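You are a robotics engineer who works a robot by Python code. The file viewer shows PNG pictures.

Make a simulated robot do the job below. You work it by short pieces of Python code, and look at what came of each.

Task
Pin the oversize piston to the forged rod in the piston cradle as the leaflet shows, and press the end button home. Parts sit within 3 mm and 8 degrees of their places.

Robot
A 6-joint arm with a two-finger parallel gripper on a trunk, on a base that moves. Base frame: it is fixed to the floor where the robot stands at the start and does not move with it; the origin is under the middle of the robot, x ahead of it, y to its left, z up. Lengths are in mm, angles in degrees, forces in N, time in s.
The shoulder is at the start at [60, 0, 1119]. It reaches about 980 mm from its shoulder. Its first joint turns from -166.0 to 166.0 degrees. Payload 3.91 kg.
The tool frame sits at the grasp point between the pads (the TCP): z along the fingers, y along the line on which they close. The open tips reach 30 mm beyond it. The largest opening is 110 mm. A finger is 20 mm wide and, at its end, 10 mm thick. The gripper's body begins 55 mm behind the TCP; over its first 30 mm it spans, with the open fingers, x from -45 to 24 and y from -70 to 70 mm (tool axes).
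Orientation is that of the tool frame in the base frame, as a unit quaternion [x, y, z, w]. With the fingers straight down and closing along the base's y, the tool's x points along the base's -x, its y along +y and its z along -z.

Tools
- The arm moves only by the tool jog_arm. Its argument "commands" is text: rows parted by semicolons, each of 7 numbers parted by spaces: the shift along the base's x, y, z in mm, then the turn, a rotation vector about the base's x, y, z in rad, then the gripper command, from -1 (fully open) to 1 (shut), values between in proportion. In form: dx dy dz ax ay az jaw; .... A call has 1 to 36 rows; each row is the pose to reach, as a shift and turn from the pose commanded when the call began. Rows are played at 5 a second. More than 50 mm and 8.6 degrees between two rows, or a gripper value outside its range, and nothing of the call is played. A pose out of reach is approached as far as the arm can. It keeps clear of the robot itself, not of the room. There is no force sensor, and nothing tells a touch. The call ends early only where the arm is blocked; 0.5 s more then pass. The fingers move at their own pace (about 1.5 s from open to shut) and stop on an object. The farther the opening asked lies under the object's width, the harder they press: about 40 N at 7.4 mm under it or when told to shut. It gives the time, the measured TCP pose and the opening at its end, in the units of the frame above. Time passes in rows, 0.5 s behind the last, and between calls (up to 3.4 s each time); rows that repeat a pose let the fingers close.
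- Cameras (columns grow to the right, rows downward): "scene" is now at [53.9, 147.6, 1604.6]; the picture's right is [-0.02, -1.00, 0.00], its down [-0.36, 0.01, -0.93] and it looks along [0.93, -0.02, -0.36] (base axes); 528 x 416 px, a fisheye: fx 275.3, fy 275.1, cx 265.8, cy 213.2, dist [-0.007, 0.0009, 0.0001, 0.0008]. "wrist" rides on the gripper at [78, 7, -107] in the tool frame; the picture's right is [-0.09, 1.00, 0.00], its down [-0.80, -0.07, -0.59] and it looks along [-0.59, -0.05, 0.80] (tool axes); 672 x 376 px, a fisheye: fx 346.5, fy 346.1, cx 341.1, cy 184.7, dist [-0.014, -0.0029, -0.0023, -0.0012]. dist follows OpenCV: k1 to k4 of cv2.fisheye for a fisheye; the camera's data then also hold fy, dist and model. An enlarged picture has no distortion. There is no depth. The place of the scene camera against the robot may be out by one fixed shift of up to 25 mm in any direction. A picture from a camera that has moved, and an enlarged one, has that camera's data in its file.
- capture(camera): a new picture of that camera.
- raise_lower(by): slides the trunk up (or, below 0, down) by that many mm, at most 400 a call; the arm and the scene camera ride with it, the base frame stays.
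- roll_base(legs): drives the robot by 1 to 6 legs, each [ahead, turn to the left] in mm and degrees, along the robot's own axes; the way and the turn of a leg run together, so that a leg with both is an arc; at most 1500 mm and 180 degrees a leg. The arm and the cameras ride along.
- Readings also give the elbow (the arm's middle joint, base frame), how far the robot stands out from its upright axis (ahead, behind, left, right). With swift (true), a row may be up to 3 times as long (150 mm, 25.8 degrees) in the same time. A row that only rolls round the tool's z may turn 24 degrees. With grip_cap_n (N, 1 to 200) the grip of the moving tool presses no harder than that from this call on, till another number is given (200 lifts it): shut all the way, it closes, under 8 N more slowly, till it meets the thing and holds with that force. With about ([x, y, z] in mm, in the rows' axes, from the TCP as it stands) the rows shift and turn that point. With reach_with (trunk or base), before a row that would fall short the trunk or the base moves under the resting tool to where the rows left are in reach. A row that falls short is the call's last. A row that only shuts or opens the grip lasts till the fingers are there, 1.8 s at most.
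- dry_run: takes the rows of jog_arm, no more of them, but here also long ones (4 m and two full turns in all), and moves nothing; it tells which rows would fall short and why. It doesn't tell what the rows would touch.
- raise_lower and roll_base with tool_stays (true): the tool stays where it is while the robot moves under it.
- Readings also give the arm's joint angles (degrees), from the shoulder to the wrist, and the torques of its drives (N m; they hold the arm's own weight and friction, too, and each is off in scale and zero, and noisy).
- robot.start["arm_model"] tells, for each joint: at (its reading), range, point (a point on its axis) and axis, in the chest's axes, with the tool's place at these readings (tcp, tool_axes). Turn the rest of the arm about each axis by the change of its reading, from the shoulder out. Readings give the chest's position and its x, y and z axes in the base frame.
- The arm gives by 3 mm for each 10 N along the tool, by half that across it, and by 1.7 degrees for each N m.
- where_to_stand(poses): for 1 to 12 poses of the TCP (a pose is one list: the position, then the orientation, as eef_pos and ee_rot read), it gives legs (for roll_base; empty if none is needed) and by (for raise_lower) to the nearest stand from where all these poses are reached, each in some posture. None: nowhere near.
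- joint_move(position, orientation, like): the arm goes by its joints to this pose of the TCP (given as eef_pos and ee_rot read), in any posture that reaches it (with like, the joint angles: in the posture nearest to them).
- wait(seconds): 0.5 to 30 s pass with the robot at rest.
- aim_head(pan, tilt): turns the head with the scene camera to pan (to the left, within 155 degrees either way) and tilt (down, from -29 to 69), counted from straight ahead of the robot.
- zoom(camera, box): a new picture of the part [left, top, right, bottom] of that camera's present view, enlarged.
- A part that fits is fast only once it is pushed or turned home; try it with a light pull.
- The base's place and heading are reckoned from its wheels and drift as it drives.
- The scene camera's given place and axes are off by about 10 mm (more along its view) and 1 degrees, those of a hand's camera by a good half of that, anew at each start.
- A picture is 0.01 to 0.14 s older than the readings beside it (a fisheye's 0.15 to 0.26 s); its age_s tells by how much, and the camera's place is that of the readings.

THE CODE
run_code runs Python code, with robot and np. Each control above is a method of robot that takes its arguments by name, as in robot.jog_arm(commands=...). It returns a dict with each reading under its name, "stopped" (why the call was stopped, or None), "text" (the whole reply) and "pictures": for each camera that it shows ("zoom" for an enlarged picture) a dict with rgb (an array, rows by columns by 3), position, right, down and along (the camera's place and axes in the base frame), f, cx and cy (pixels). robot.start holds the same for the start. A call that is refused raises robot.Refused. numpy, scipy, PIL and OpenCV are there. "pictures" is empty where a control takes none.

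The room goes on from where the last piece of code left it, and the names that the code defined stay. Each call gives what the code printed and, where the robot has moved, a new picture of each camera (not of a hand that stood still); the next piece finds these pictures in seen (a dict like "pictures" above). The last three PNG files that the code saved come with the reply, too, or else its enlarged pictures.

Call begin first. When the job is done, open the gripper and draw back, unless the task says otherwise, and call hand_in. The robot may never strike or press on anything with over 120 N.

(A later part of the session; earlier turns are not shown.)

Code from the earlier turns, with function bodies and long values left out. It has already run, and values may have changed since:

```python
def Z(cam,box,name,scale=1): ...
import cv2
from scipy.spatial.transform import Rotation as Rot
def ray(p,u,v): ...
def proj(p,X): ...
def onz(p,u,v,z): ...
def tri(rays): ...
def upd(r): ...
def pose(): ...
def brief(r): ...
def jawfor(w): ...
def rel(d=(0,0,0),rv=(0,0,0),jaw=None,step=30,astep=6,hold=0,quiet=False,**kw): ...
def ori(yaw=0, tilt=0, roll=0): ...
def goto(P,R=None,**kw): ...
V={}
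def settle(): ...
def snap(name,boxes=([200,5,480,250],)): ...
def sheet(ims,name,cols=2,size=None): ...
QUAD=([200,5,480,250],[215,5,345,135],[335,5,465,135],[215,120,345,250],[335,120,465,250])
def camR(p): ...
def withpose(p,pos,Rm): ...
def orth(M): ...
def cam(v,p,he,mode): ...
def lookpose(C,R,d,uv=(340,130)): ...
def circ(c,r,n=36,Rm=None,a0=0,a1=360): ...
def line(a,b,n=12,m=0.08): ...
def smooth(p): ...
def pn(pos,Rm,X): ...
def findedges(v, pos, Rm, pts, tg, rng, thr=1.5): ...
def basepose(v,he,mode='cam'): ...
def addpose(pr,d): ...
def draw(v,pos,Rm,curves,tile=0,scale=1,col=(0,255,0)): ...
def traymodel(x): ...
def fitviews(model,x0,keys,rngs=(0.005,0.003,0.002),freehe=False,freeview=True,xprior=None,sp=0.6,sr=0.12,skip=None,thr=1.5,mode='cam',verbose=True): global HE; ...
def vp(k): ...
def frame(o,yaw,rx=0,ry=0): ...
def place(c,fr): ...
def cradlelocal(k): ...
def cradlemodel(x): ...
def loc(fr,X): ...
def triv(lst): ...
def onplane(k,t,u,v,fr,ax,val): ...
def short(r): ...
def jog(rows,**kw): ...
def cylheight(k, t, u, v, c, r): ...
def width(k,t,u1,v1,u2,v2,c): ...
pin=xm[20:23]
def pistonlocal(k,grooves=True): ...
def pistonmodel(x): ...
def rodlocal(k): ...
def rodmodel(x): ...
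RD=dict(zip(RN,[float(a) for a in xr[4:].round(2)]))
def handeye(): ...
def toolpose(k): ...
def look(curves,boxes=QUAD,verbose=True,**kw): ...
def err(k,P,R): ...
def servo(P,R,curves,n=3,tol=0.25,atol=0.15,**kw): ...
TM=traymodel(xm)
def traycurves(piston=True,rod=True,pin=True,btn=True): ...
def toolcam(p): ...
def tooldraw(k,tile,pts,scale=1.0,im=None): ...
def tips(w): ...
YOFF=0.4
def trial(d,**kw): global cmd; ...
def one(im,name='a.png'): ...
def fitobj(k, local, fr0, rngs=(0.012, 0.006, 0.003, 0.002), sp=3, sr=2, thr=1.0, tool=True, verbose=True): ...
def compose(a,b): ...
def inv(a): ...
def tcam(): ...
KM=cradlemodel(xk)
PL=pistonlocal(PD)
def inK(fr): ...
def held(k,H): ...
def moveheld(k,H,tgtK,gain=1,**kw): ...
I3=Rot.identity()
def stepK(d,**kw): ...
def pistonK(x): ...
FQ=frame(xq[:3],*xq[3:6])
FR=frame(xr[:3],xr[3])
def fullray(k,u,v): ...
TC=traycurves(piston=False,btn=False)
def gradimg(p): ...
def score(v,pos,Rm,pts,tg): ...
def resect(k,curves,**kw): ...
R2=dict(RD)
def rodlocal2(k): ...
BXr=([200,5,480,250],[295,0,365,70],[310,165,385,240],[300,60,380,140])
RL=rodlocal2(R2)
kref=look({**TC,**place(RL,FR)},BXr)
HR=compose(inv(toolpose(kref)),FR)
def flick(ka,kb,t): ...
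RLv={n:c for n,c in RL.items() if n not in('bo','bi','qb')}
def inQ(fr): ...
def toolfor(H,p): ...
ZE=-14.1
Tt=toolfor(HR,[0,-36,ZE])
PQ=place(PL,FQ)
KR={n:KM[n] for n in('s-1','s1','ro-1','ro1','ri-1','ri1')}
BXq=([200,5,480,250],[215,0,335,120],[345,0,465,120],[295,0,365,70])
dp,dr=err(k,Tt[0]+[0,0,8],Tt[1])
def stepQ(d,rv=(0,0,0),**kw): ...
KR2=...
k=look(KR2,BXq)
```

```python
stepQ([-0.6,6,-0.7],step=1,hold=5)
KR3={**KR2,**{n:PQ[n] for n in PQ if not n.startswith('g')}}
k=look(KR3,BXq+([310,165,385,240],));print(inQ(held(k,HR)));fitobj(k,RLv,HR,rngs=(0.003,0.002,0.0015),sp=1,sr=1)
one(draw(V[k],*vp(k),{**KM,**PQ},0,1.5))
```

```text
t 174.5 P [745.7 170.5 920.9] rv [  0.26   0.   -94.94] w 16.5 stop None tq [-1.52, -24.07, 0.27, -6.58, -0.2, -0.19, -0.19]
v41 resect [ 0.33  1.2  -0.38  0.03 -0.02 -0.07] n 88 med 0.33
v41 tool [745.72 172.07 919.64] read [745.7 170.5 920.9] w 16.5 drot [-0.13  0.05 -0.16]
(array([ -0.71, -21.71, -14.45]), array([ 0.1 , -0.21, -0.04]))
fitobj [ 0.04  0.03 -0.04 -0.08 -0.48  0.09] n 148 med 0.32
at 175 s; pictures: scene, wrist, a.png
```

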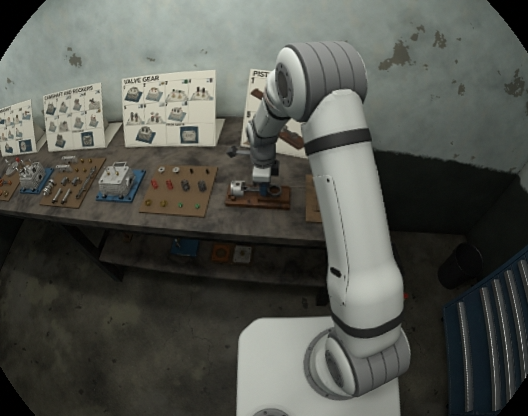

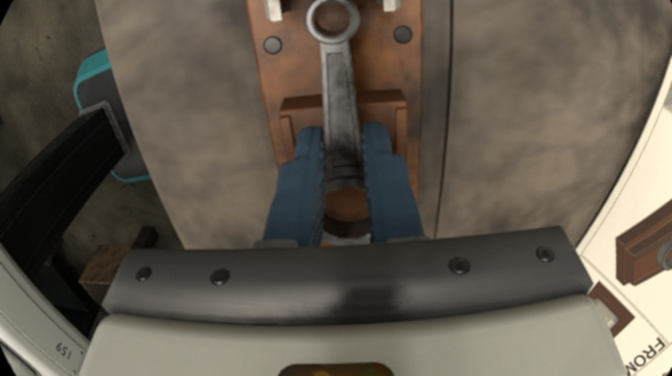

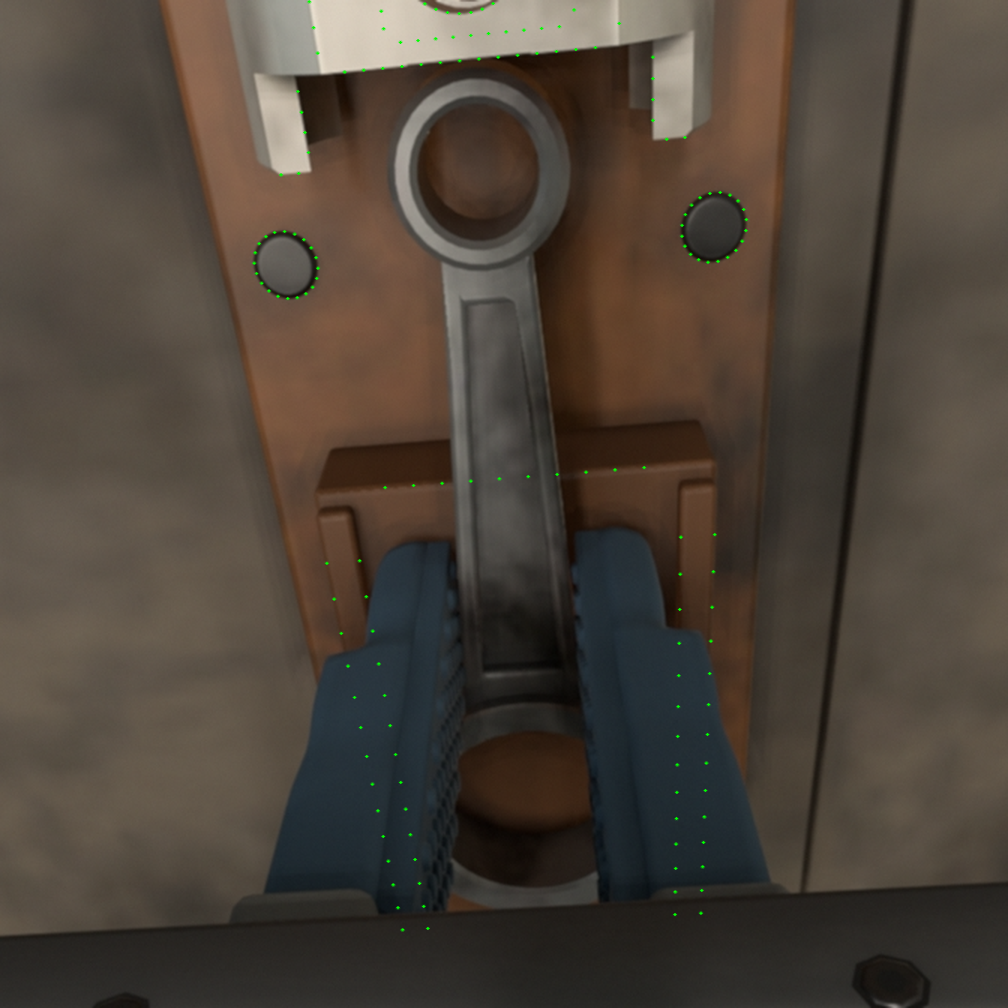

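```python
stepQ([0.2,5,0],step=1,hold=4)
KC={n:KR2[n] for n in KR2 if n in KM}
def check():
    global k
    k=look(KR3,BXq+([310,165,385,240],));print('rod in piston frame',inQ(held(k,HR)));fitobj(k,RLv,HR,rngs=(0.003,0.002,0.0015),sp=1,sr=1)
    sheet([draw(V[k],*vp(k),{**KC,**PQ},0),draw(V[k],*vp(k),PQ,3)],'a.png')
check()
```

```text
t 177.1 P [747.5 175.4 919.6] rv [  0.26   0.   -94.94] w 16.5 stop None tq [-1.83, -24.76, 0.11, -7.03, -0.13, -0.16, -0.16]
v42 resect [ 0.22  0.57  1.69 -0.02 -0.04 -0.02] n 107 med 0.29
v42 tool [746.84 177.22 920.05] read [747.5 175.4 919.6] w 16.5 drot [-0.09  0.04 -0.16]
rod in piston frame (array([ -0.05, -16.46, -13.99]), array([ 0.15, -0.22, -0.04]))
fitobj [ 0.05  0.04  0.08 -0.01 -0.39  0.1 ] n 123 med 0.32
at 178 s; pictures: scene, wrist, a.png
```

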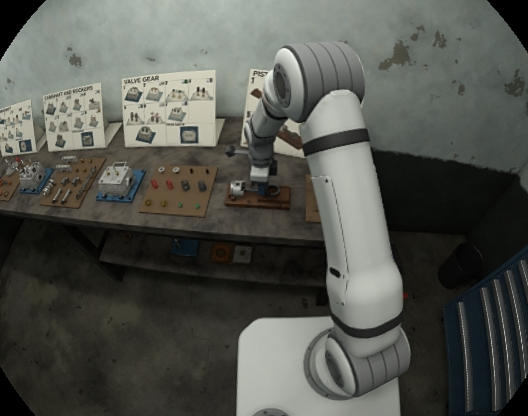

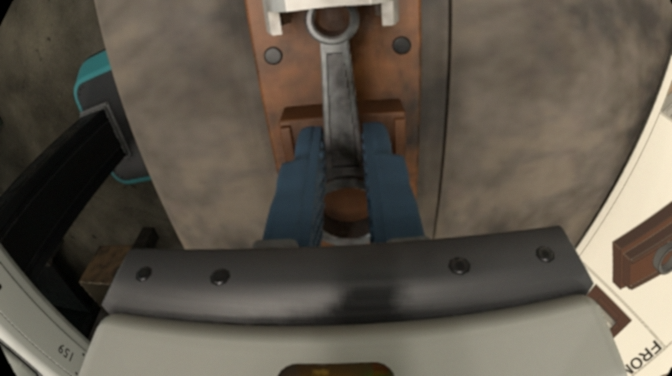

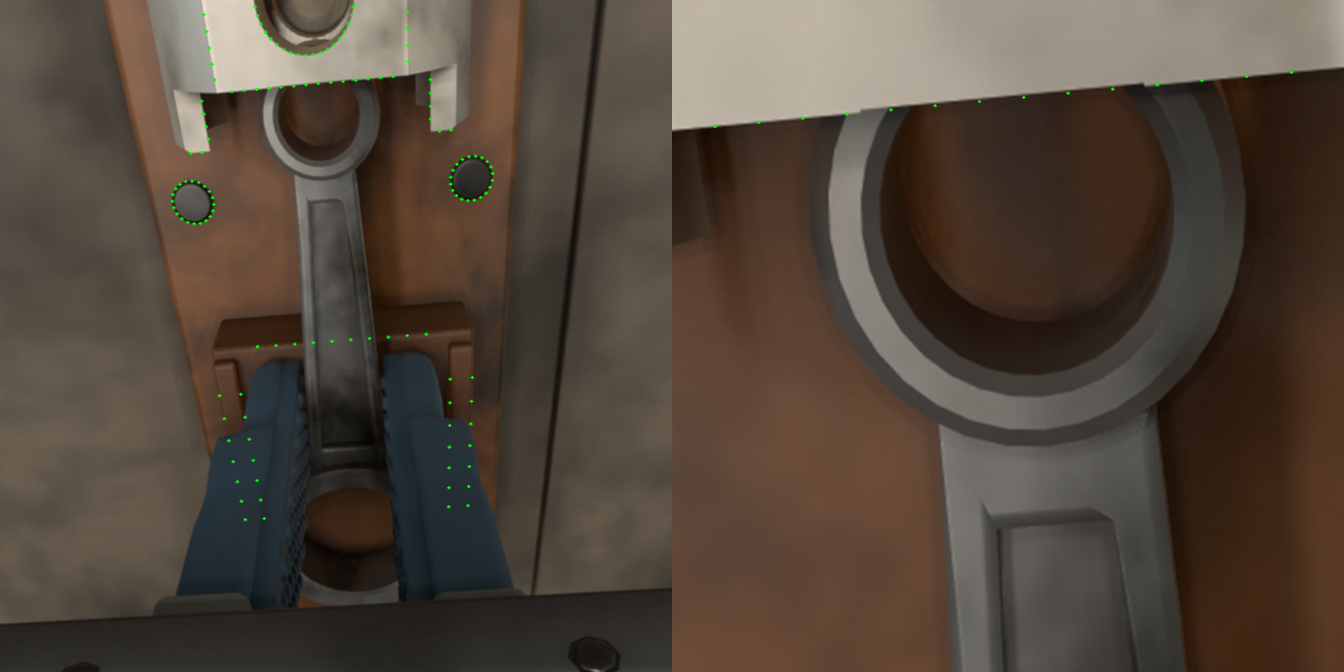

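```python
stepQ([0,14.5,-0.2],step=1.5,hold=4)
check()
```

```text
t 180.5 P [749.4 190.6 919.6] rv [  0.26   0.   -94.94] w 16.5 stop None tq [-1.56, -23.77, 0.45, -5.96, -0.26, 0.0, -0.1]
v43 resect [ 1.    0.41  0.64  0.02 -0.1   0.  ] n 129 med 0.32
v43 tool [748.84 192.36 919.61] read [749.4 190.5 919.6] w 16.5 drot [-0.09  0.08 -0.16]
rod in piston frame (array([  0.62,  -1.21, -14.43]), array([ 0.14, -0.18, -0.04]))
fitobj [ 0.2   0.07  1.5   1.03 -0.77 -0.11] n 88 med 0.65
at 181 s; pictures: scene, wrist, a.png
```

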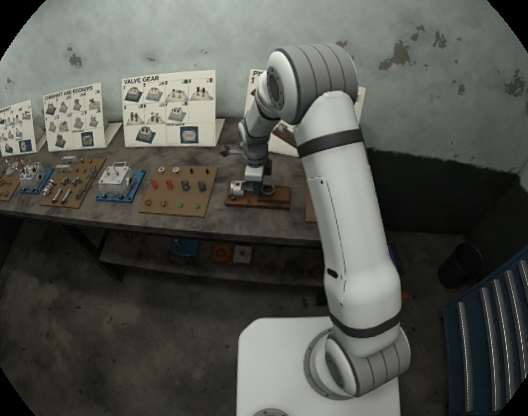

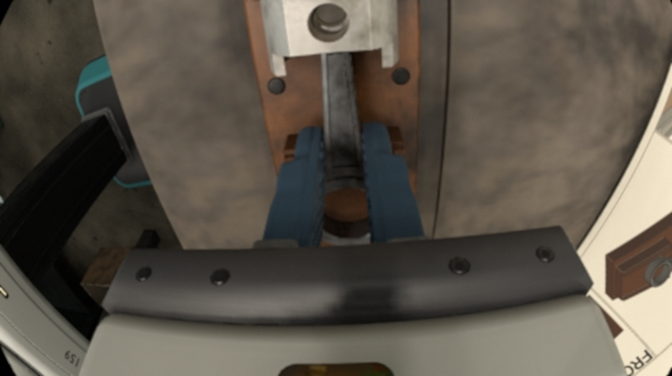

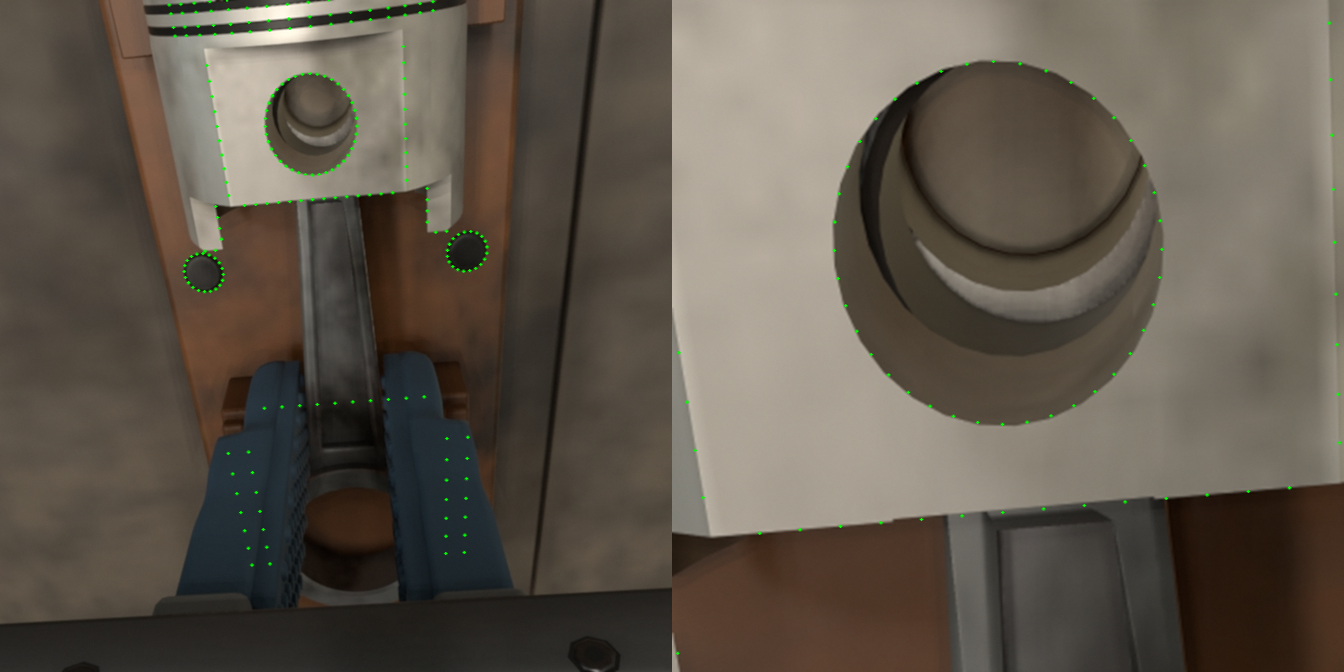

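```python
RLs={n:c for n,c in RLv.items() if n not in('so','si','a1','a2','qa')}
def check(show=True):
    global k
    k=look(KR3,BXq+([310,165,385,240],),verbose=False);e=inQ(held(k,HR));print(k,'rod in piston frame',e,'tq',V[k]['tq'])
    if show: sheet([draw(V[k],*vp(k),{**KC,**PQ},0),draw(V[k],*vp(k),{**PQ,**place({n:RL[n] for n in('si','q1','q-1','qa')},held(k,HR)),'eb':place({'e':circ([0,0,-12.6],6.67,30)},held(k,HR))['e']},3)],'a.png')
    return e[0]
stepQ([-0.4,1.0,-0.5],step=0.4,hold=5,quiet=True)
e=check()
for i in range(4):
    if np.abs(e[:2]).max()<0.25: break
    stepQ([-0.6*e[0],-0.6*e[1],0],hold=6,quiet=True);e=check()
```

```text
v44 rod in piston frame (array([ -0.3 ,  -1.3 , -14.44]), array([ 0.12, -0.22, -0.04])) tq [-1.74, -23.43, 0.31, -6.19, -0.32, 0.02, -0.15]
v45 rod in piston frame (array([ -0.35,  -0.31, -14.46]), array([ 0.13, -0.18,  0.03])) tq [-1.78, -24.22, 0.13, -6.16, -0.09, -0.23, -0.19]
v46 rod in piston frame (array([ -0.3 ,  -0.27, -14.45]), array([ 0.12, -0.18,  0.01])) tq [-1.67, -23.83, -0.28, -6.25, -0.16, -0.11, -0.12]
v47 rod in piston frame (array([ -0.31,  -0.26, -14.44]), array([ 0.13, -0.19,  0.01])) tq [-1.81, -23.74, 0.06, -6.2, -0.28, -0.14, -0.07]
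v48 rod in piston frame (array([ -0.3 ,  -0.26, -14.45]), array([ 0.13, -0.19,  0.01])) tq [-1.96, -23.41, -0.04, -6.42, -0.23, -0.07, -0.11]
at 191 s; pictures: scene, wrist, a.png
```

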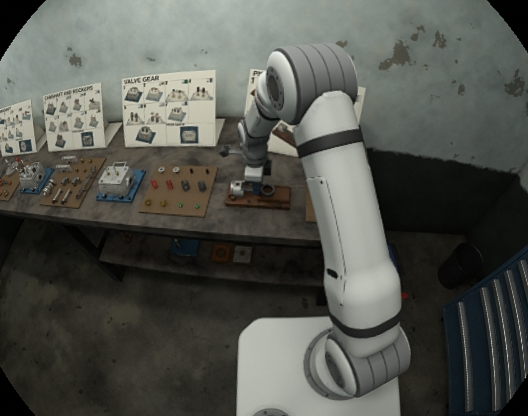

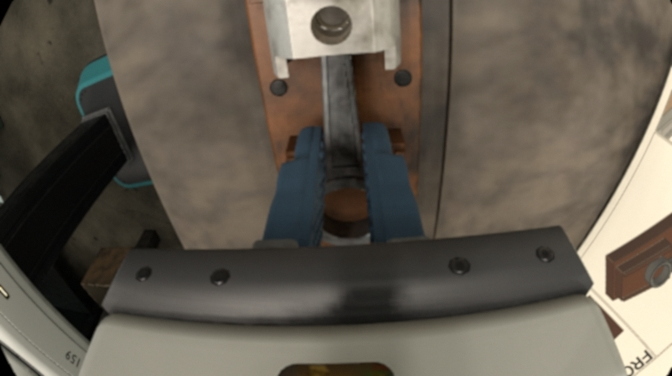

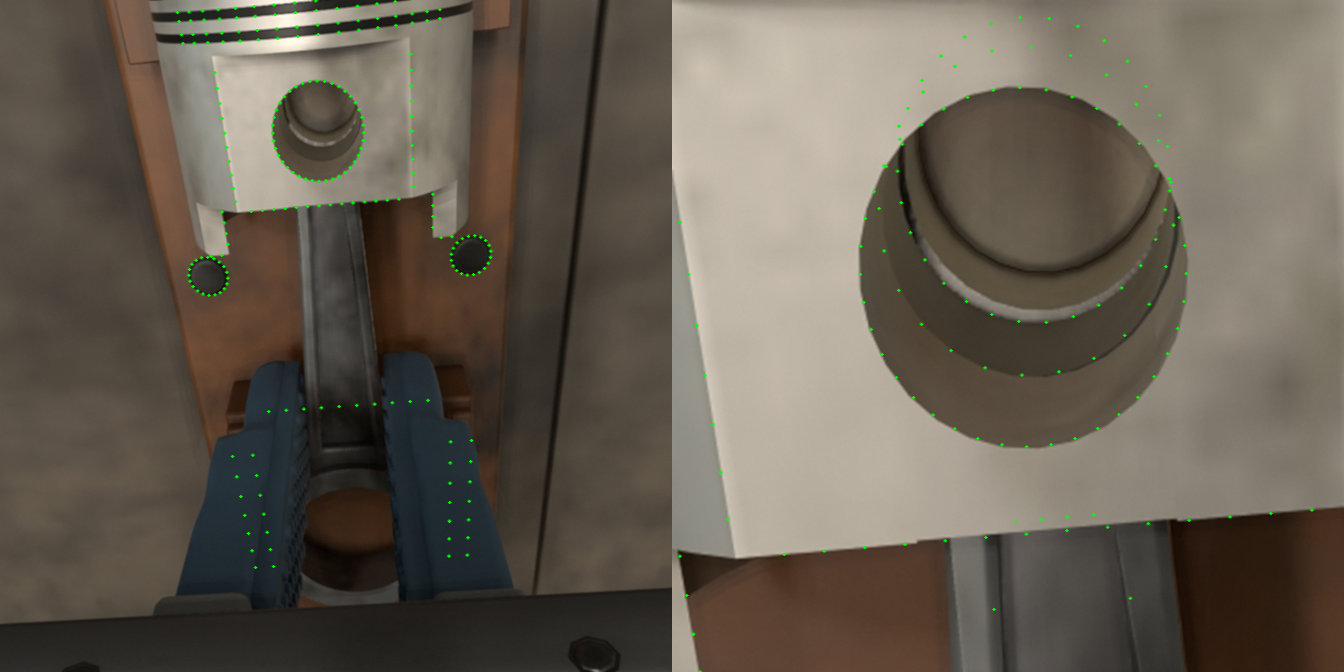

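```python
rel(jaw=jawfor(25),hold=3)
rel([0,0,20],step=4);rel([0,0,35],step=12,jaw=jawfor(50))
R=ori(-95,25);P=lookpose(FQ[0],R,195,(340,110));print(P)
assert P[2]>975
goto(P,R,jaw=-1,hold=3)
KP={**{n:KM[n] for n in('s-1','s1','ro-1','ro1','ri-1','ri1')},**{n:PQ[n] for n in PQ if not n.startswith('g')}}
k=look(KP,QUAD+([310,80,370,140],))
FRK=compose(FQ,(np.array([-0.3,-0.26,-14.45]),I3))
RLo={n:c for n,c in RL.items() if n not in('so','si','a1','a2','qa')}
f=fitobj(k,RLo,FRK,tool=False,rngs=(0.004,0.002),sp=1,sr=1);print(inQ(f))
print('cam in piston frame',loc(FQ,vp(k)[0]))
sheet([draw(V[k],*vp(k),{**KP,**place(RLo,f)},0),V[k]['z'][5]['rgb']],'a.png')
```

```text
t 192.6 P [748.  192.3 919.7] rv [  0.13   0.   -94.94] w 25.2 stop None tq [-1.47, -24.34, 0.4, -6.3, -0.17, -0.02, -0.19]
t 193.9 P [749.5 193.5 939.7] rv [  0.26   0.   -94.94] w 25.3 stop None tq [-1.69, -23.67, 0.47, -7.21, -0.2, -0.03, -0.18]
t 195.1 P [748.6 192.9 974.3] rv [  0.26   0.   -94.94] w 50.2 stop None tq [-1.77, -23.07, 0.6, -7.37, -0.16, -0.06, -0.14]
[751.89 222.37 979.46]
t 197.0 P [752.8 222.6 980.7] rv [ 20.5   19.07 -93.41] w 109.9 stop None tq [-2.05, -23.66, 0.23, -7.1, 0.03, 0.05, -0.12]
v49 resect [-1.17 -0.37  0.23  0.02  0.06 -0.06] n 137 med 0.16
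v49 tool [752.31 222.37 980.24] read [753.  222.5 980.8] w 109.9 drot [-0.07  0.06 -0.04]
fitobj [ 0.4  -0.11 -0.02 -0.19 -0.42 -0.32] n 76 med 0.41
(array([  0.1 ,  -0.37, -14.47]), array([-0.19, -0.42, -0.32]))
cam in piston frame [  7.42  -3.5  193.9 ]
at 197 s; pictures: scene, wrist, a.png
```

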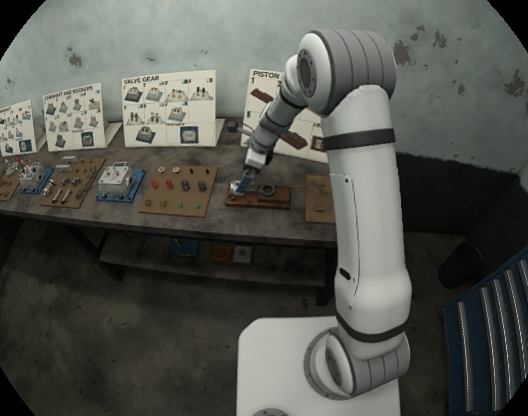

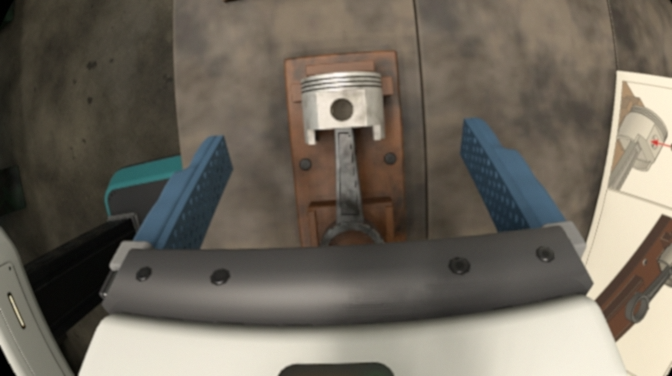

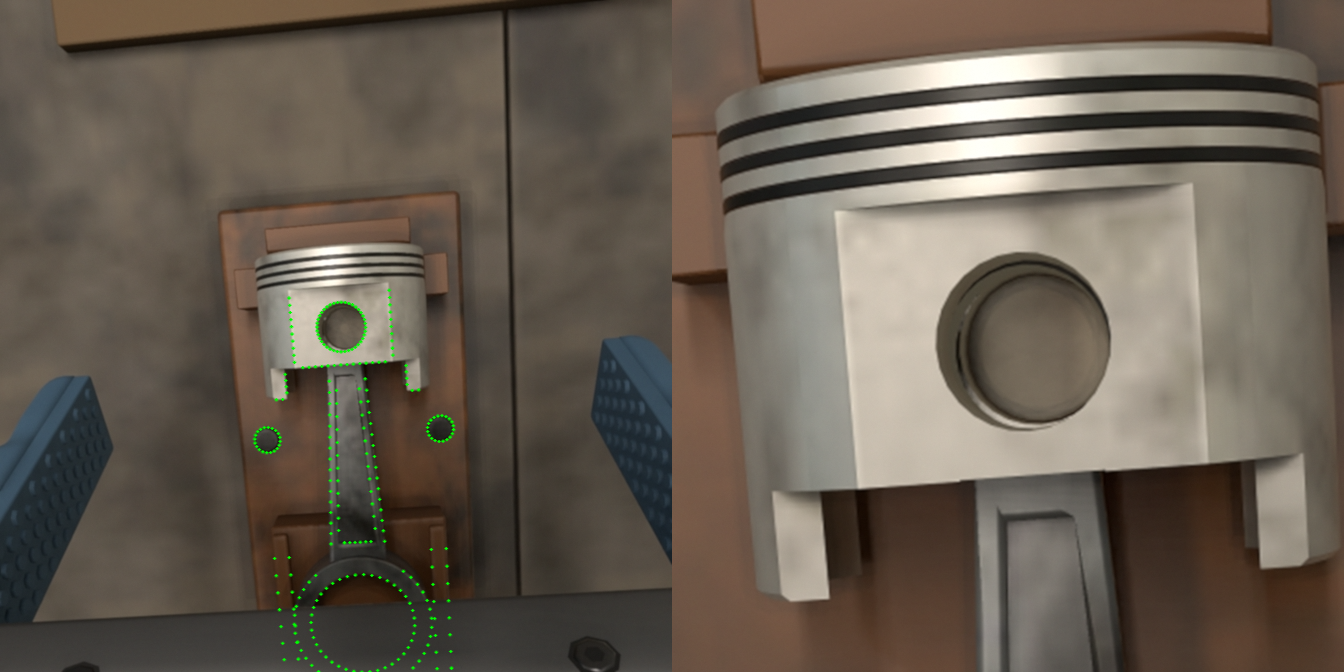

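```python
def boredepth(k,t,u,v,r=6.57):
    o,d=ray(withpose(V[k]['z'][t],*vp(k)),u,v);o=loc(FQ,o);d=FQ[1].inv().apply(d)
    a=d[:2]@d[:2];b=2*o[:2]@d[:2];c=o[:2]@o[:2]-r*r;s=(-b+np.sqrt(b*b-4*a*c))/(2*a);return o+s*d
for v in (375,309,271): print(boredepth('v48',3,1040-672,v))
for v in (355,290,254): print(boredepth('v43',3,1020-672,v))
def pinlocal(q):
    return {'o':circ([0,0,-q[3]],q[0],28),'a':circ([0,0,0],q[1],28),'b':circ([0,0,0],q[2],28)}
Rg=ori(85.03);PINTOP=np.r_[pin[:2],890.3]
Pg=PINTOP+[0,0,21]+Rg.apply([3,-YOFF,0]);print(Pg)
goto([720,100,1010],ori(-5),jaw=jawfor(40))
goto(Pg+[0,0,60],Rg,hold=4)
TC={n:TM[n] for n in ['e1','e2','e3','e4','ring','btn']}
BXp=([200,5,480,250],[215,5,345,135],[335,5,465,135],[305,60,375,130])
k=look(TC,BXp);print(err(k,Pg,Rg))
q0=[6.35,5.15,4.6,1.2]
sheet([draw(V[k],*vp(k),TC,0),draw(V[k],*vp(k),place(pinlocal(q0),(PINTOP,I3)),3)],'a.png')
```

```text
[ -0.22  -6.57 -13.34]
[ -0.55  -6.55 -28.47]
[ -0.77  -6.52 -38.68]
[ -0.14  -6.57 -13.17]
[ -0.57  -6.54 -28.49]
[ -0.85  -6.51 -38.39]
[696.41 -78.18 911.3 ]
t 201.1 P [ 720.    99.  1008.2] rv [-0.23 -0.46 -4.7 ] w 39.8 stop None tq [-1.36, -19.77, 0.13, -7.18, -0.15, 0.0, -0.21]
t 205.0 P [695.6 -78.2 971.1] rv [-0.13  0.13 84.57] w 39.8 stop None tq [-1.36, -18.7, -0.02, -6.47, -0.18, -0.24, -0.16]
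v50 resect [ 0.69  0.24  0.73  0.04 -0.06  0.02] n 114 med 0.34
v50 tool [696.6  -77.96 971.91] read [695.6 -78.3 971. ] w 39.8 drot [ 0.02 -0.    0.05]
(array([ -0.19,  -0.22, -60.61]), array([ 0.15, -0.  ,  0.5 ]))
at 206 s; pictures: scene, wrist, a.png
```

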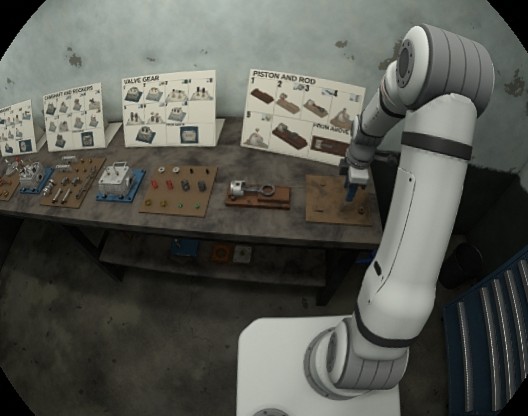

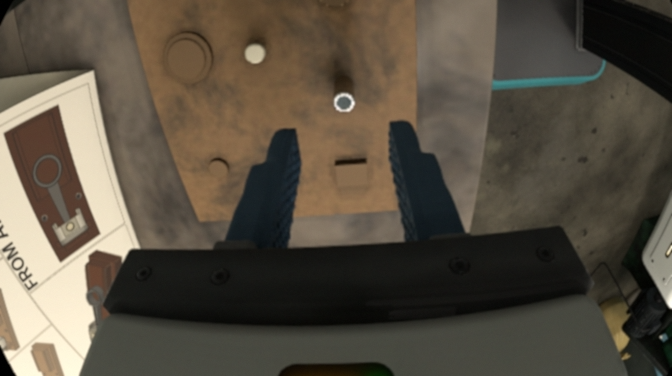

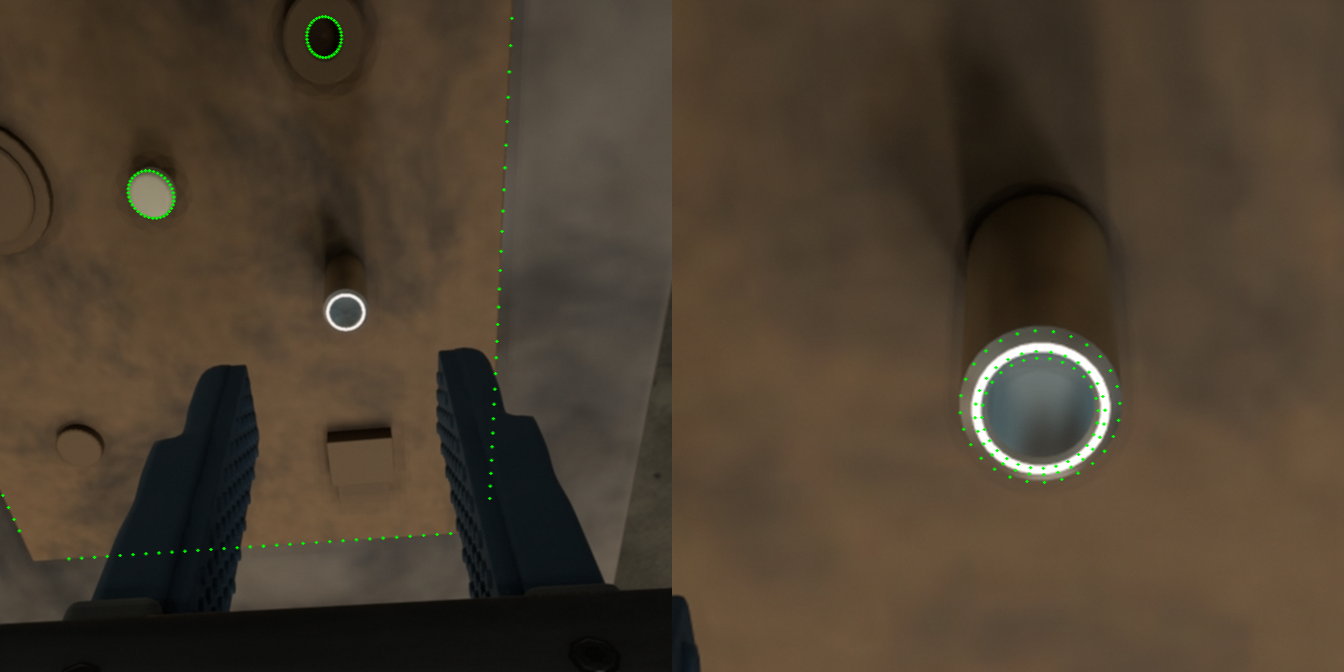

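```python
def pinmodel(x): return place(pinlocal(x[3:7]),(x[:3],I3))
x0=np.r_[pin[:2],889.7,6.35,5.45,4.8,0.9]
xpin=fitviews(pinmodel,x0,['t0','t1','t2','t3','t4','t5','u0','u2','u3','u4','u5','u6','u7','u8','u9','u10','u11','s2','v50'],rngs=(0.0015,0.001,0.001),freeview=False,xprior=lambda x:(x-x0)/0.5)
print(xpin)
PINTOP=xpin[:3];PNL=pinlocal(xpin[3:7])
Pg=PINTOP+[0,0,21]+Rg.apply([3,-YOFF,0]);print(Pg)
dp,dr=err(k,Pg+[0,0,15],Rg);rel(dp,dr,step=10,hold=4,jaw=jawfor(28))
TC={**{n:TM[n] for n in ['e1','e2','e3','e4','ring','btn']},**place(PNL,(PINTOP,I3))}
BXp=([200,5,480,250],[215,5,345,135],[335,5,465,135],[305,95,385,175])
k=look(TC,BXp);e=err(k,Pg,Rg);print(e)
rel(e[0]*[0.6,0.6,1],e[1]*0.6,step=3,hold=5)
k=look(TC,BXp);e=err(k,Pg,Rg);print(e)
sheet([draw(V[k],*vp(k),TC,0),draw(V[k],*vp(k),TC,3)],'a.png')
```

```text
rng 0.0015 n 1259 med 0.599
rng 0.001 n 1301 med 0.459
rng 0.001 n 1383 med 0.275
[696.21 -75.66 890.38   6.26   5.49   4.65   1.56]
[696.34 -78.68 911.38]
t 207.4 P [693.3 -77.  926.8] rv [-0.13  0.13 85.06] w 28.1 stop None tq [-1.73, -21.07, 0.03, -5.94, -0.18, -0.01, -0.15]
v51 resect [ 0.23 -0.34  0.74  0.01 -0.04  0.08] n 171 med 0.33
v51 tool [695.4  -78.32 926.6 ] read [693.4 -77.  926.9] w 28.1 drot [ 0.01  0.03 -0.02]
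(array([  0.95,  -0.36, -15.22]), array([ 0.15, -0.04, -0.01]))
t 210.2 P [695.7 -78.  911.4] rv [-0.13  0.13 85.06] w 28.1 stop None tq [-1.81, -21.48, 0.32, -5.15, -0.12, -0.07, -0.17]
v52 resect [ 1.25 -0.65  0.09  0.02 -0.01  0.09] n 168 med 0.35
v52 tool [697.02 -78.3  911.71] read [695.7 -78.  911.4] w 28.1 drot [-0.03  0.02  0.  ]
(array([-0.68, -0.38, -0.33]), array([ 0.19, -0.02, -0.03]))
at 211 s; pictures: scene, wrist, a.png
```

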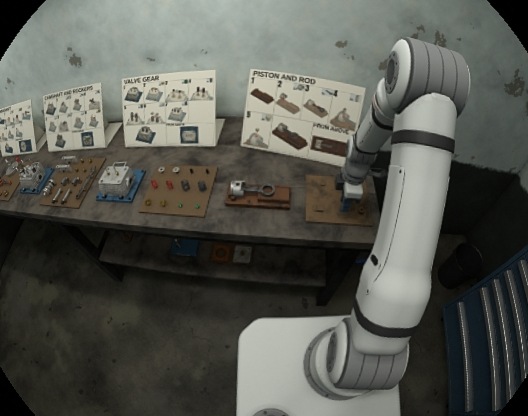

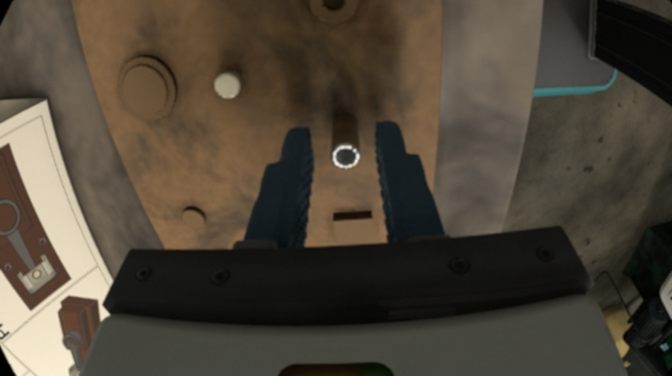

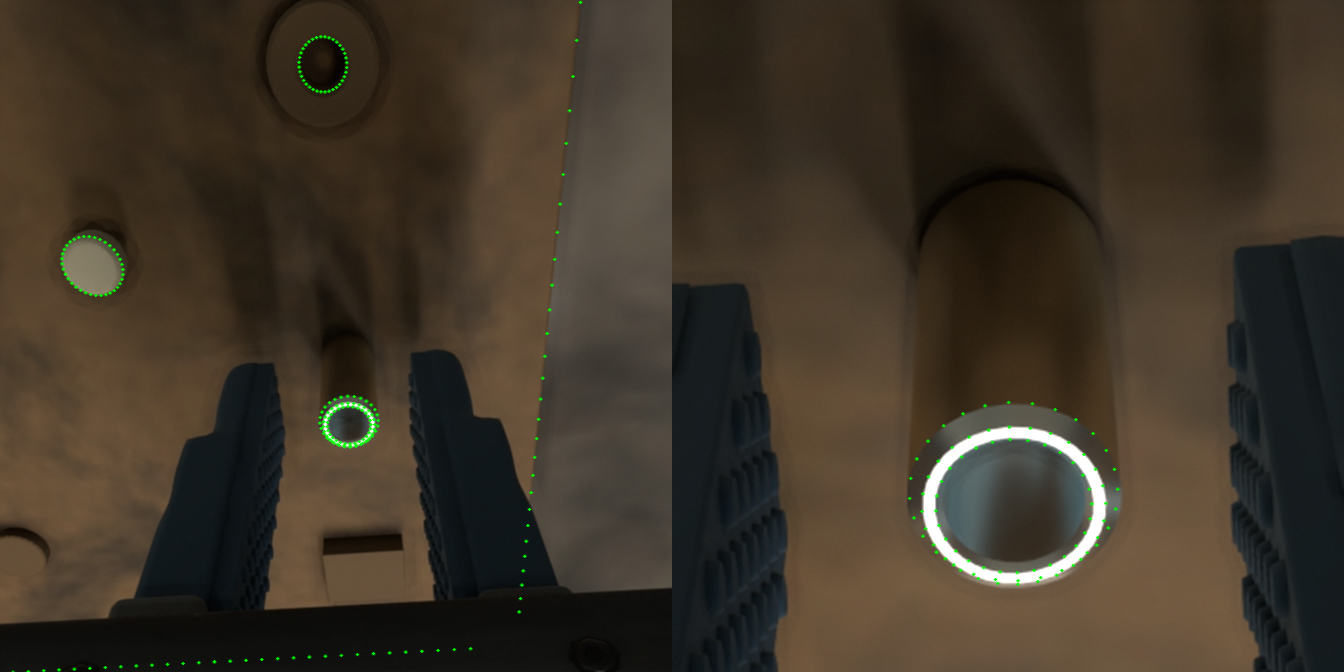

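```python
for i in range(3):
    if abs(e[0][0])<0.35: break
    rel([e[0][0]*0.7,0,0],hold=6,quiet=True);k=look(TC,BXp,verbose=False);e=err(k,Pg,Rg);print(e)
kpre=k
r=rel(jaw=1,grip_cap_n=25,hold=3)
k=look({n:TM[n] for n in ['e1','e2','e3','e4','ring','btn']},BXp);print(err(k,Pg,Rg))
kref=k
sheet([draw(V[k],*vp(k),TC,0),draw(V[k],*vp(k),TC,3),V[kpre]['z'][3]['rgb'],flick(kpre,k,3)],'a.png')
```

```text
(array([-0.66, -0.38, -0.31]), array([ 0.19, -0.03, -0.03]))
(array([ 0.16, -0.37, -0.09]), array([ 0.18, -0.07, -0.06]))
t 216.3 P [696.5 -77.7 910.8] rv [ 0.    0.13 85.22] w 12.0 stop None tq [-1.8, -21.12, 0.21, -5.19, -0.18, -0.29, -0.15]
v55 resect [ 0.35 -0.01  1.55  0.04 -0.06  0.16] n 95 med 0.33
v55 tool [696.43 -78.31 911.89] read [696.5 -77.7 910.8] w 12.0 drot [-0.09 -0.06 -0.1 ]
(array([-0.09, -0.37, -0.52]), array([ 0.17, -0.02, -0.09]))
at 217 s; pictures: scene, wrist, a.png
```

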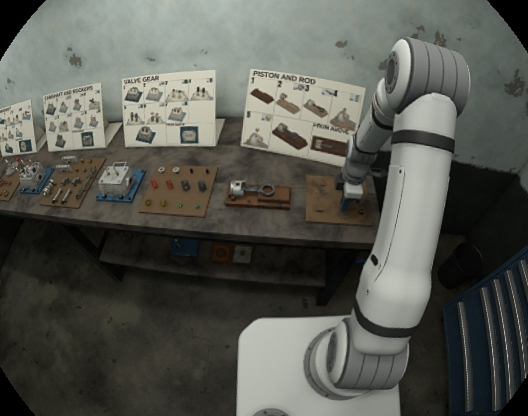

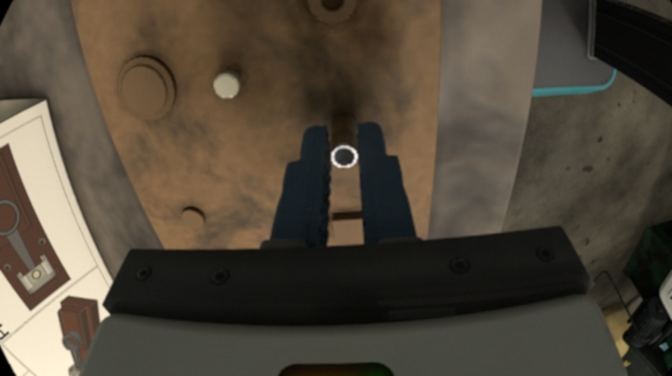

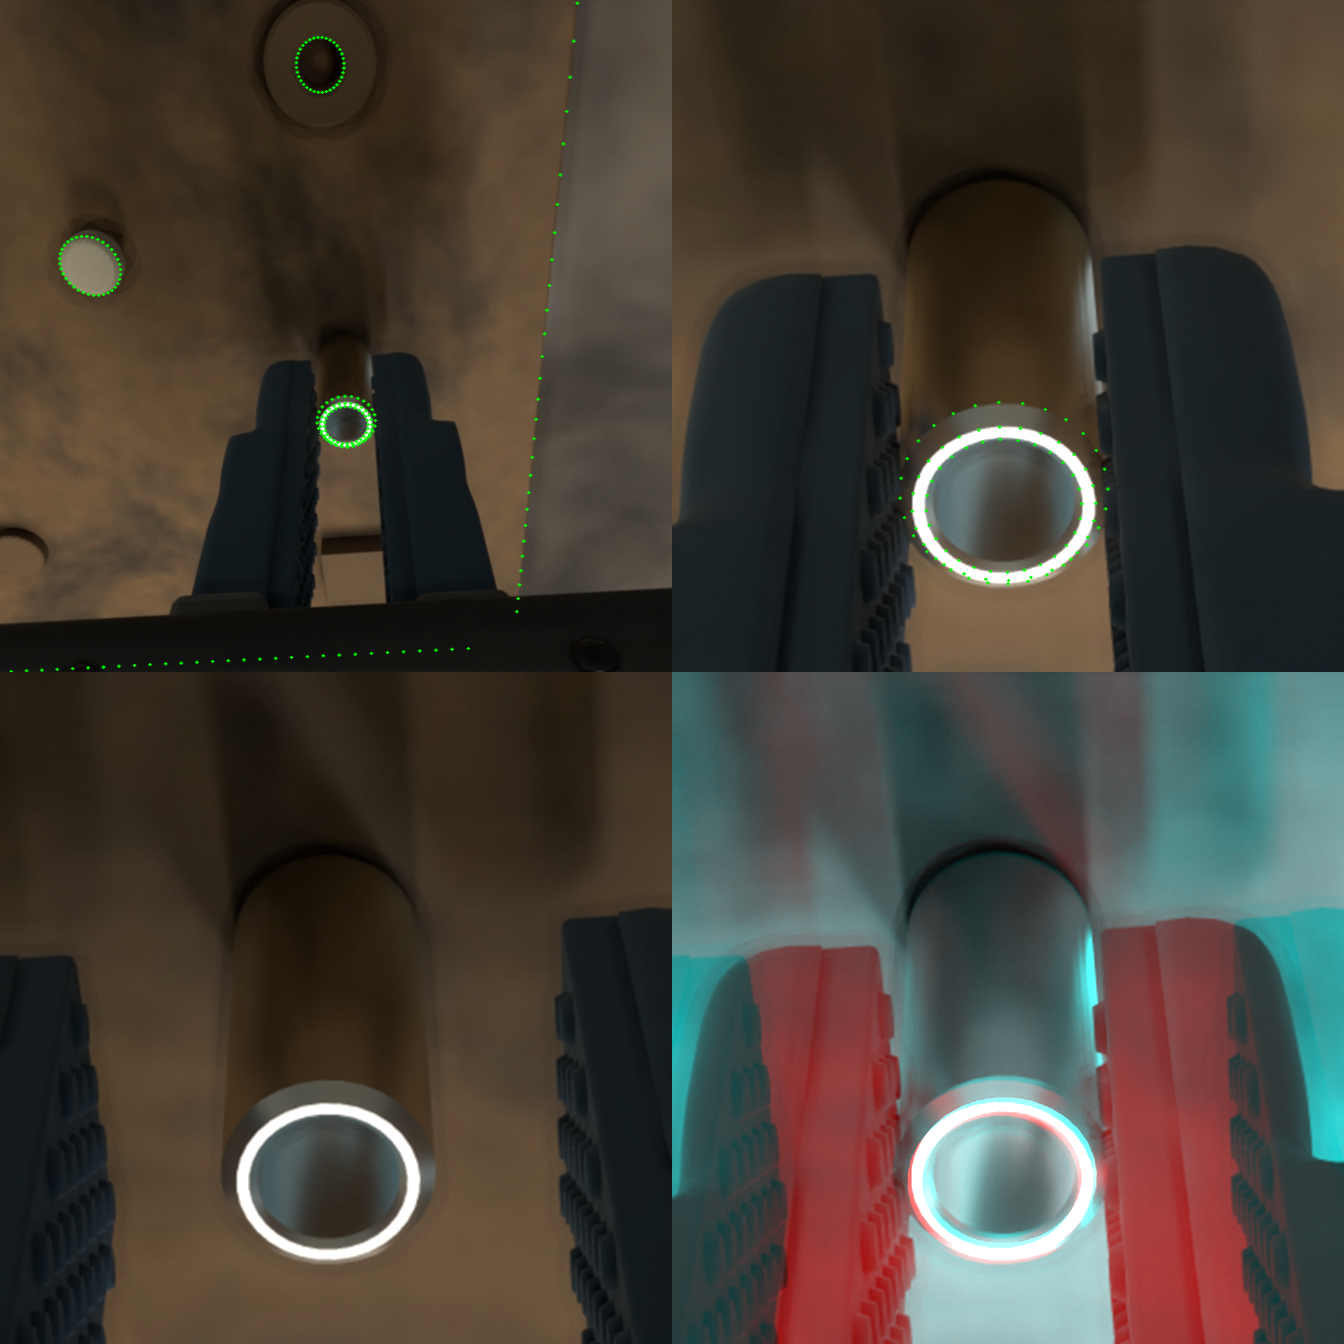

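```python
PINL=33.8
HP=compose(inv(toolpose(kref)),(PINTOP-[0,0,PINL],Rot.from_euler('z',-4.97,degrees=True)));print(HP[0])
PNL2=place(PNL,(np.array([0,0,PINL]),I3));PNL2['bot']=circ([0,0,1.4],6.33,14,None,200,340)
rel([0,0,12],step=3);rel([0,0,70],step=20)
Tt=toolfor(HP,[0,0,0]);print(Tt[0])
goto(Tt[0]+[0,0,35],Tt[1],step=25,hold=3)
RK=place({n:RL[n] for n in('w1','w-1')},f)
KI={**{n:KM[n] for n in('s-1','s1','bed','ro-1','ro1','ri-1','ri1')},**{n:PQ[n] for n in ('fs','ti-1','ti1','te-1','te1','bore','fw1','fw-1')}}
BXi=([200,5,480,250],[245,5,345,105],[345,5,445,105],[295,70,395,170])
k=look(KI,BXi);print(inQ(held(k,HP)))
dp,dr=err(k,Tt[0]+[0,0,15],Tt[1]);rel(dp,dr,step=5,hold=5)
k=look(KI,BXi);print(inQ(held(k,HP)))
sheet([draw(V[k],*vp(k),KI,0),draw(V[k],*vp(k),{**KI,**place(PNL2,held(k,HP))},3)],'a.png')
```

```text
[-2.78  0.44 55.31]
t 218.0 P [694.5 -77.7 924.2] rv [ 0.    0.13 85.22] w 12.0 stop None tq [-2.08, -20.57, 0.16, -6.01, -0.17, 0.03, -0.18]
t 219.3 P [693.3 -79.5 996.3] rv [ 0.    0.13 85.22] w 12.0 stop None tq [-1.47, -18.65, -0.26, -7.08, -0.23, 0.0, -0.14]
[754.   247.66 970.04]
t 222.7 P [ 755.9  249.6 1003.2] rv [ 0.    0.13 85.22] w 12.0 stop None tq [-1.61, -25.38, 0.31, -7.28, -0.28, -0.06, -0.1]
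v56 resect [-0.63 -0.27 -0.08 -0.01 -0.01 -0.03] n 136 med 0.12
v56 tool [ 756.45  247.41 1002.88] read [ 755.9  249.4 1003.3] w 12.0 drot [-0.15  0.01 -0.02]
(array([ 2.37, -0.08, 32.84]), array([-0.04,  0.13, -0.09]))
t 225.1 P [752.9 249.8 984.9] rv [ 0.    0.13 85.06] w 12.0 stop None tq [-1.73, -24.65, 0.21, -7.88, -0.09, -0.05, -0.13]
v57 resect [-1.03 -1.15  0.08 -0.04  0.04 -0.05] n 122 med 0.15
v57 tool [753.62 248.29 984.11] read [752.9 249.8 985. ] w 12.0 drot [-0.17 -0.02 -0.04]
(array([-0.52,  0.53, 14.07]), array([-0.06,  0.1 , -0.11]))
at 226 s; pictures: scene, wrist, a.png
```

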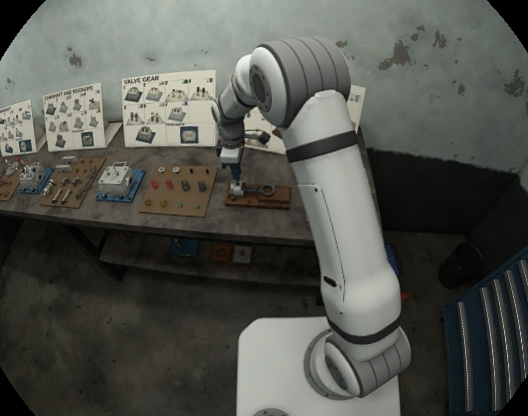

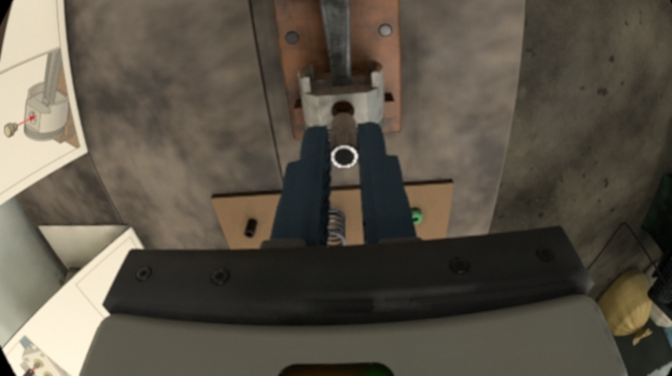

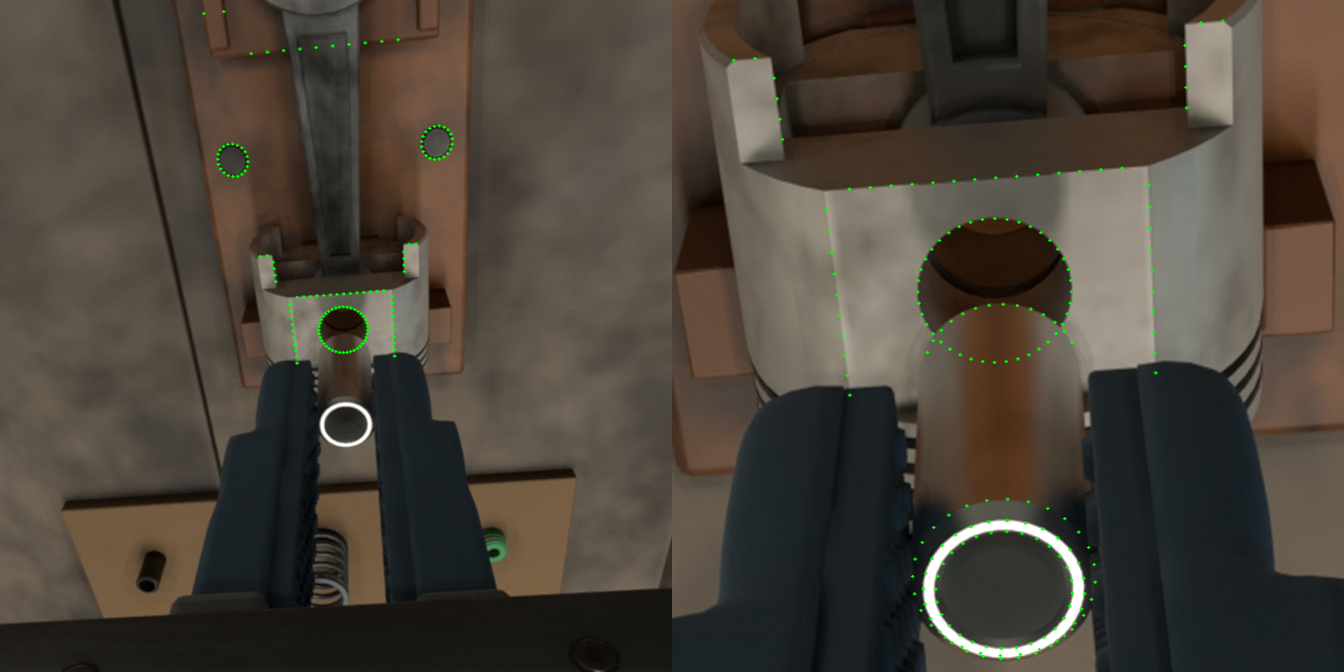

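```python
KI2={n:c for n,c in KI.items() if n not in('bore','fw1','fw-1')}
KI2['fw1']=(PQ['fw1'][0][:5],PQ['fw1'][1][:5]);KI2['fw-1']=(PQ['fw-1'][0][:5],PQ['fw-1'][1][:5])
def checkp(H,L,tile=3):
    global k
    k=look(KI2,BXi,verbose=False);e=inQ(held(k,H));print(k,'in piston frame',e,'read',V[k]['P'],'tq',V[k]['tq'])
    sheet([draw(V[k],*vp(k),KI2,0),draw(V[k],*vp(k),{**KI,**place(L,held(k,H))},tile)],'a.png')
    return e[0]
stepQ([0.3,-0.4,-11],step=2,hold=5,quiet=True)
e=checkp(HP,PNL2)
for i in range(5):
    if np.abs(e[:2]).max()<0.35: break
    stepQ([-0.6*e[0],-0.6*e[1],0],hold=6,quiet=True);e=checkp(HP,PNL2)
```

```text
v58 in piston frame (array([-0.2 , -0.21,  2.43]), array([-0.01,  0.14, -0.15])) read [753.8 248.5 972.5] tq [-1.7, -24.96, -0.04, -7.77, -0.2, -0.05, -0.25]
at 228 s; pictures: scene, wrist, a.png
```

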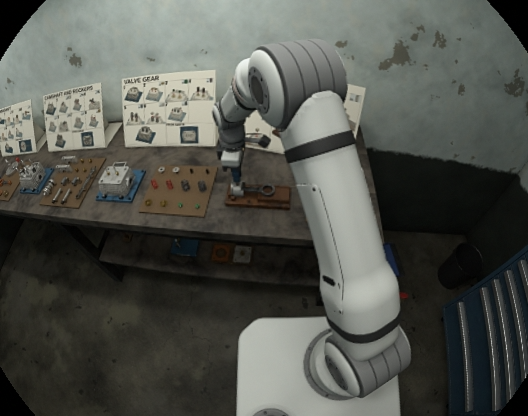

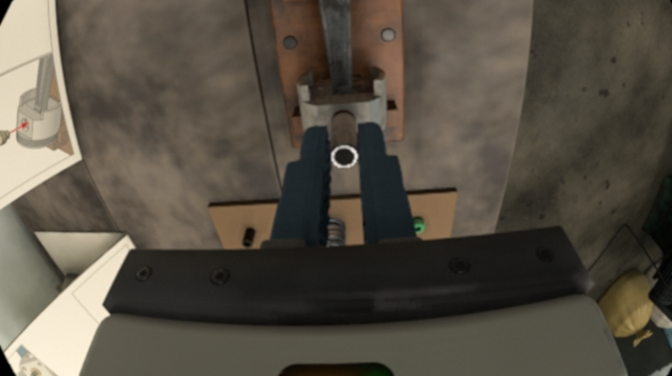

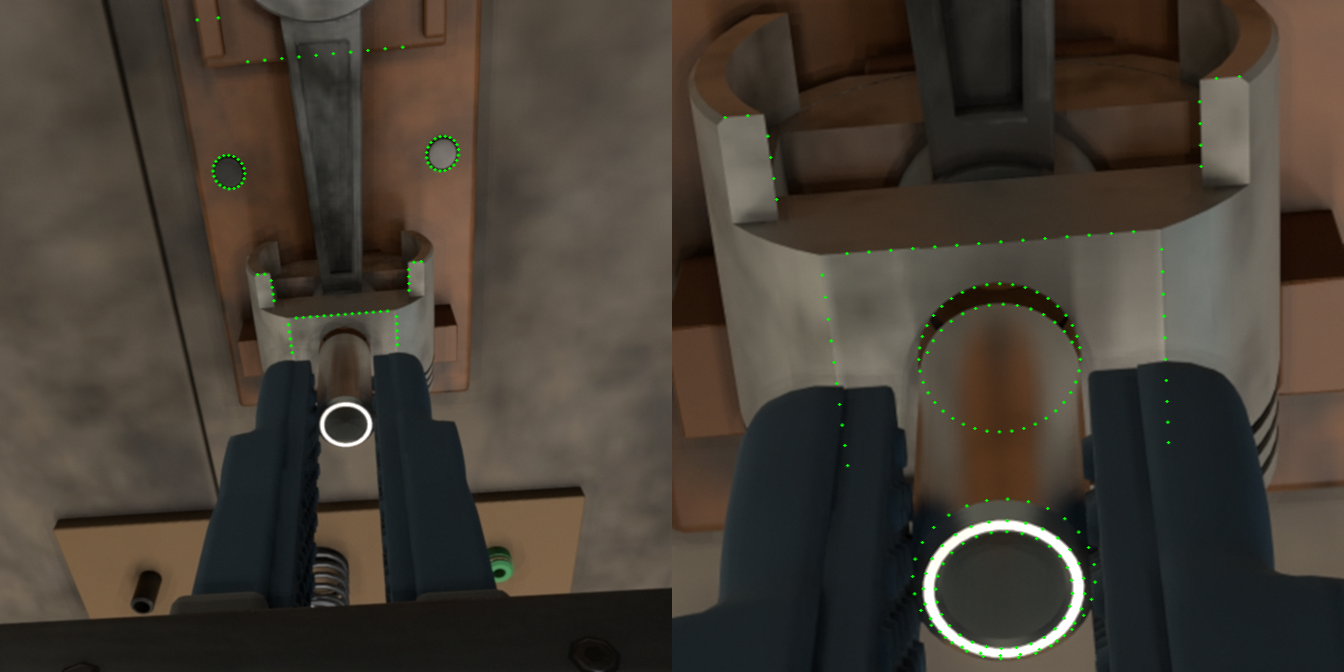

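```python
stepQ([0.1,0.1,-6],step=0.7,hold=4,quiet=True)
e=checkp(HP,PNL2)
```

```text
v59 in piston frame (array([ 0.04, -0.14, -3.36]), array([ 0.02,  0.14, -0.09])) read [754.6 248.6 967.9] tq [-1.87, -24.99, 0.26, -7.62, -0.16, -0.2, -0.16]
at 232 s; pictures: scene, wrist, a.png
```

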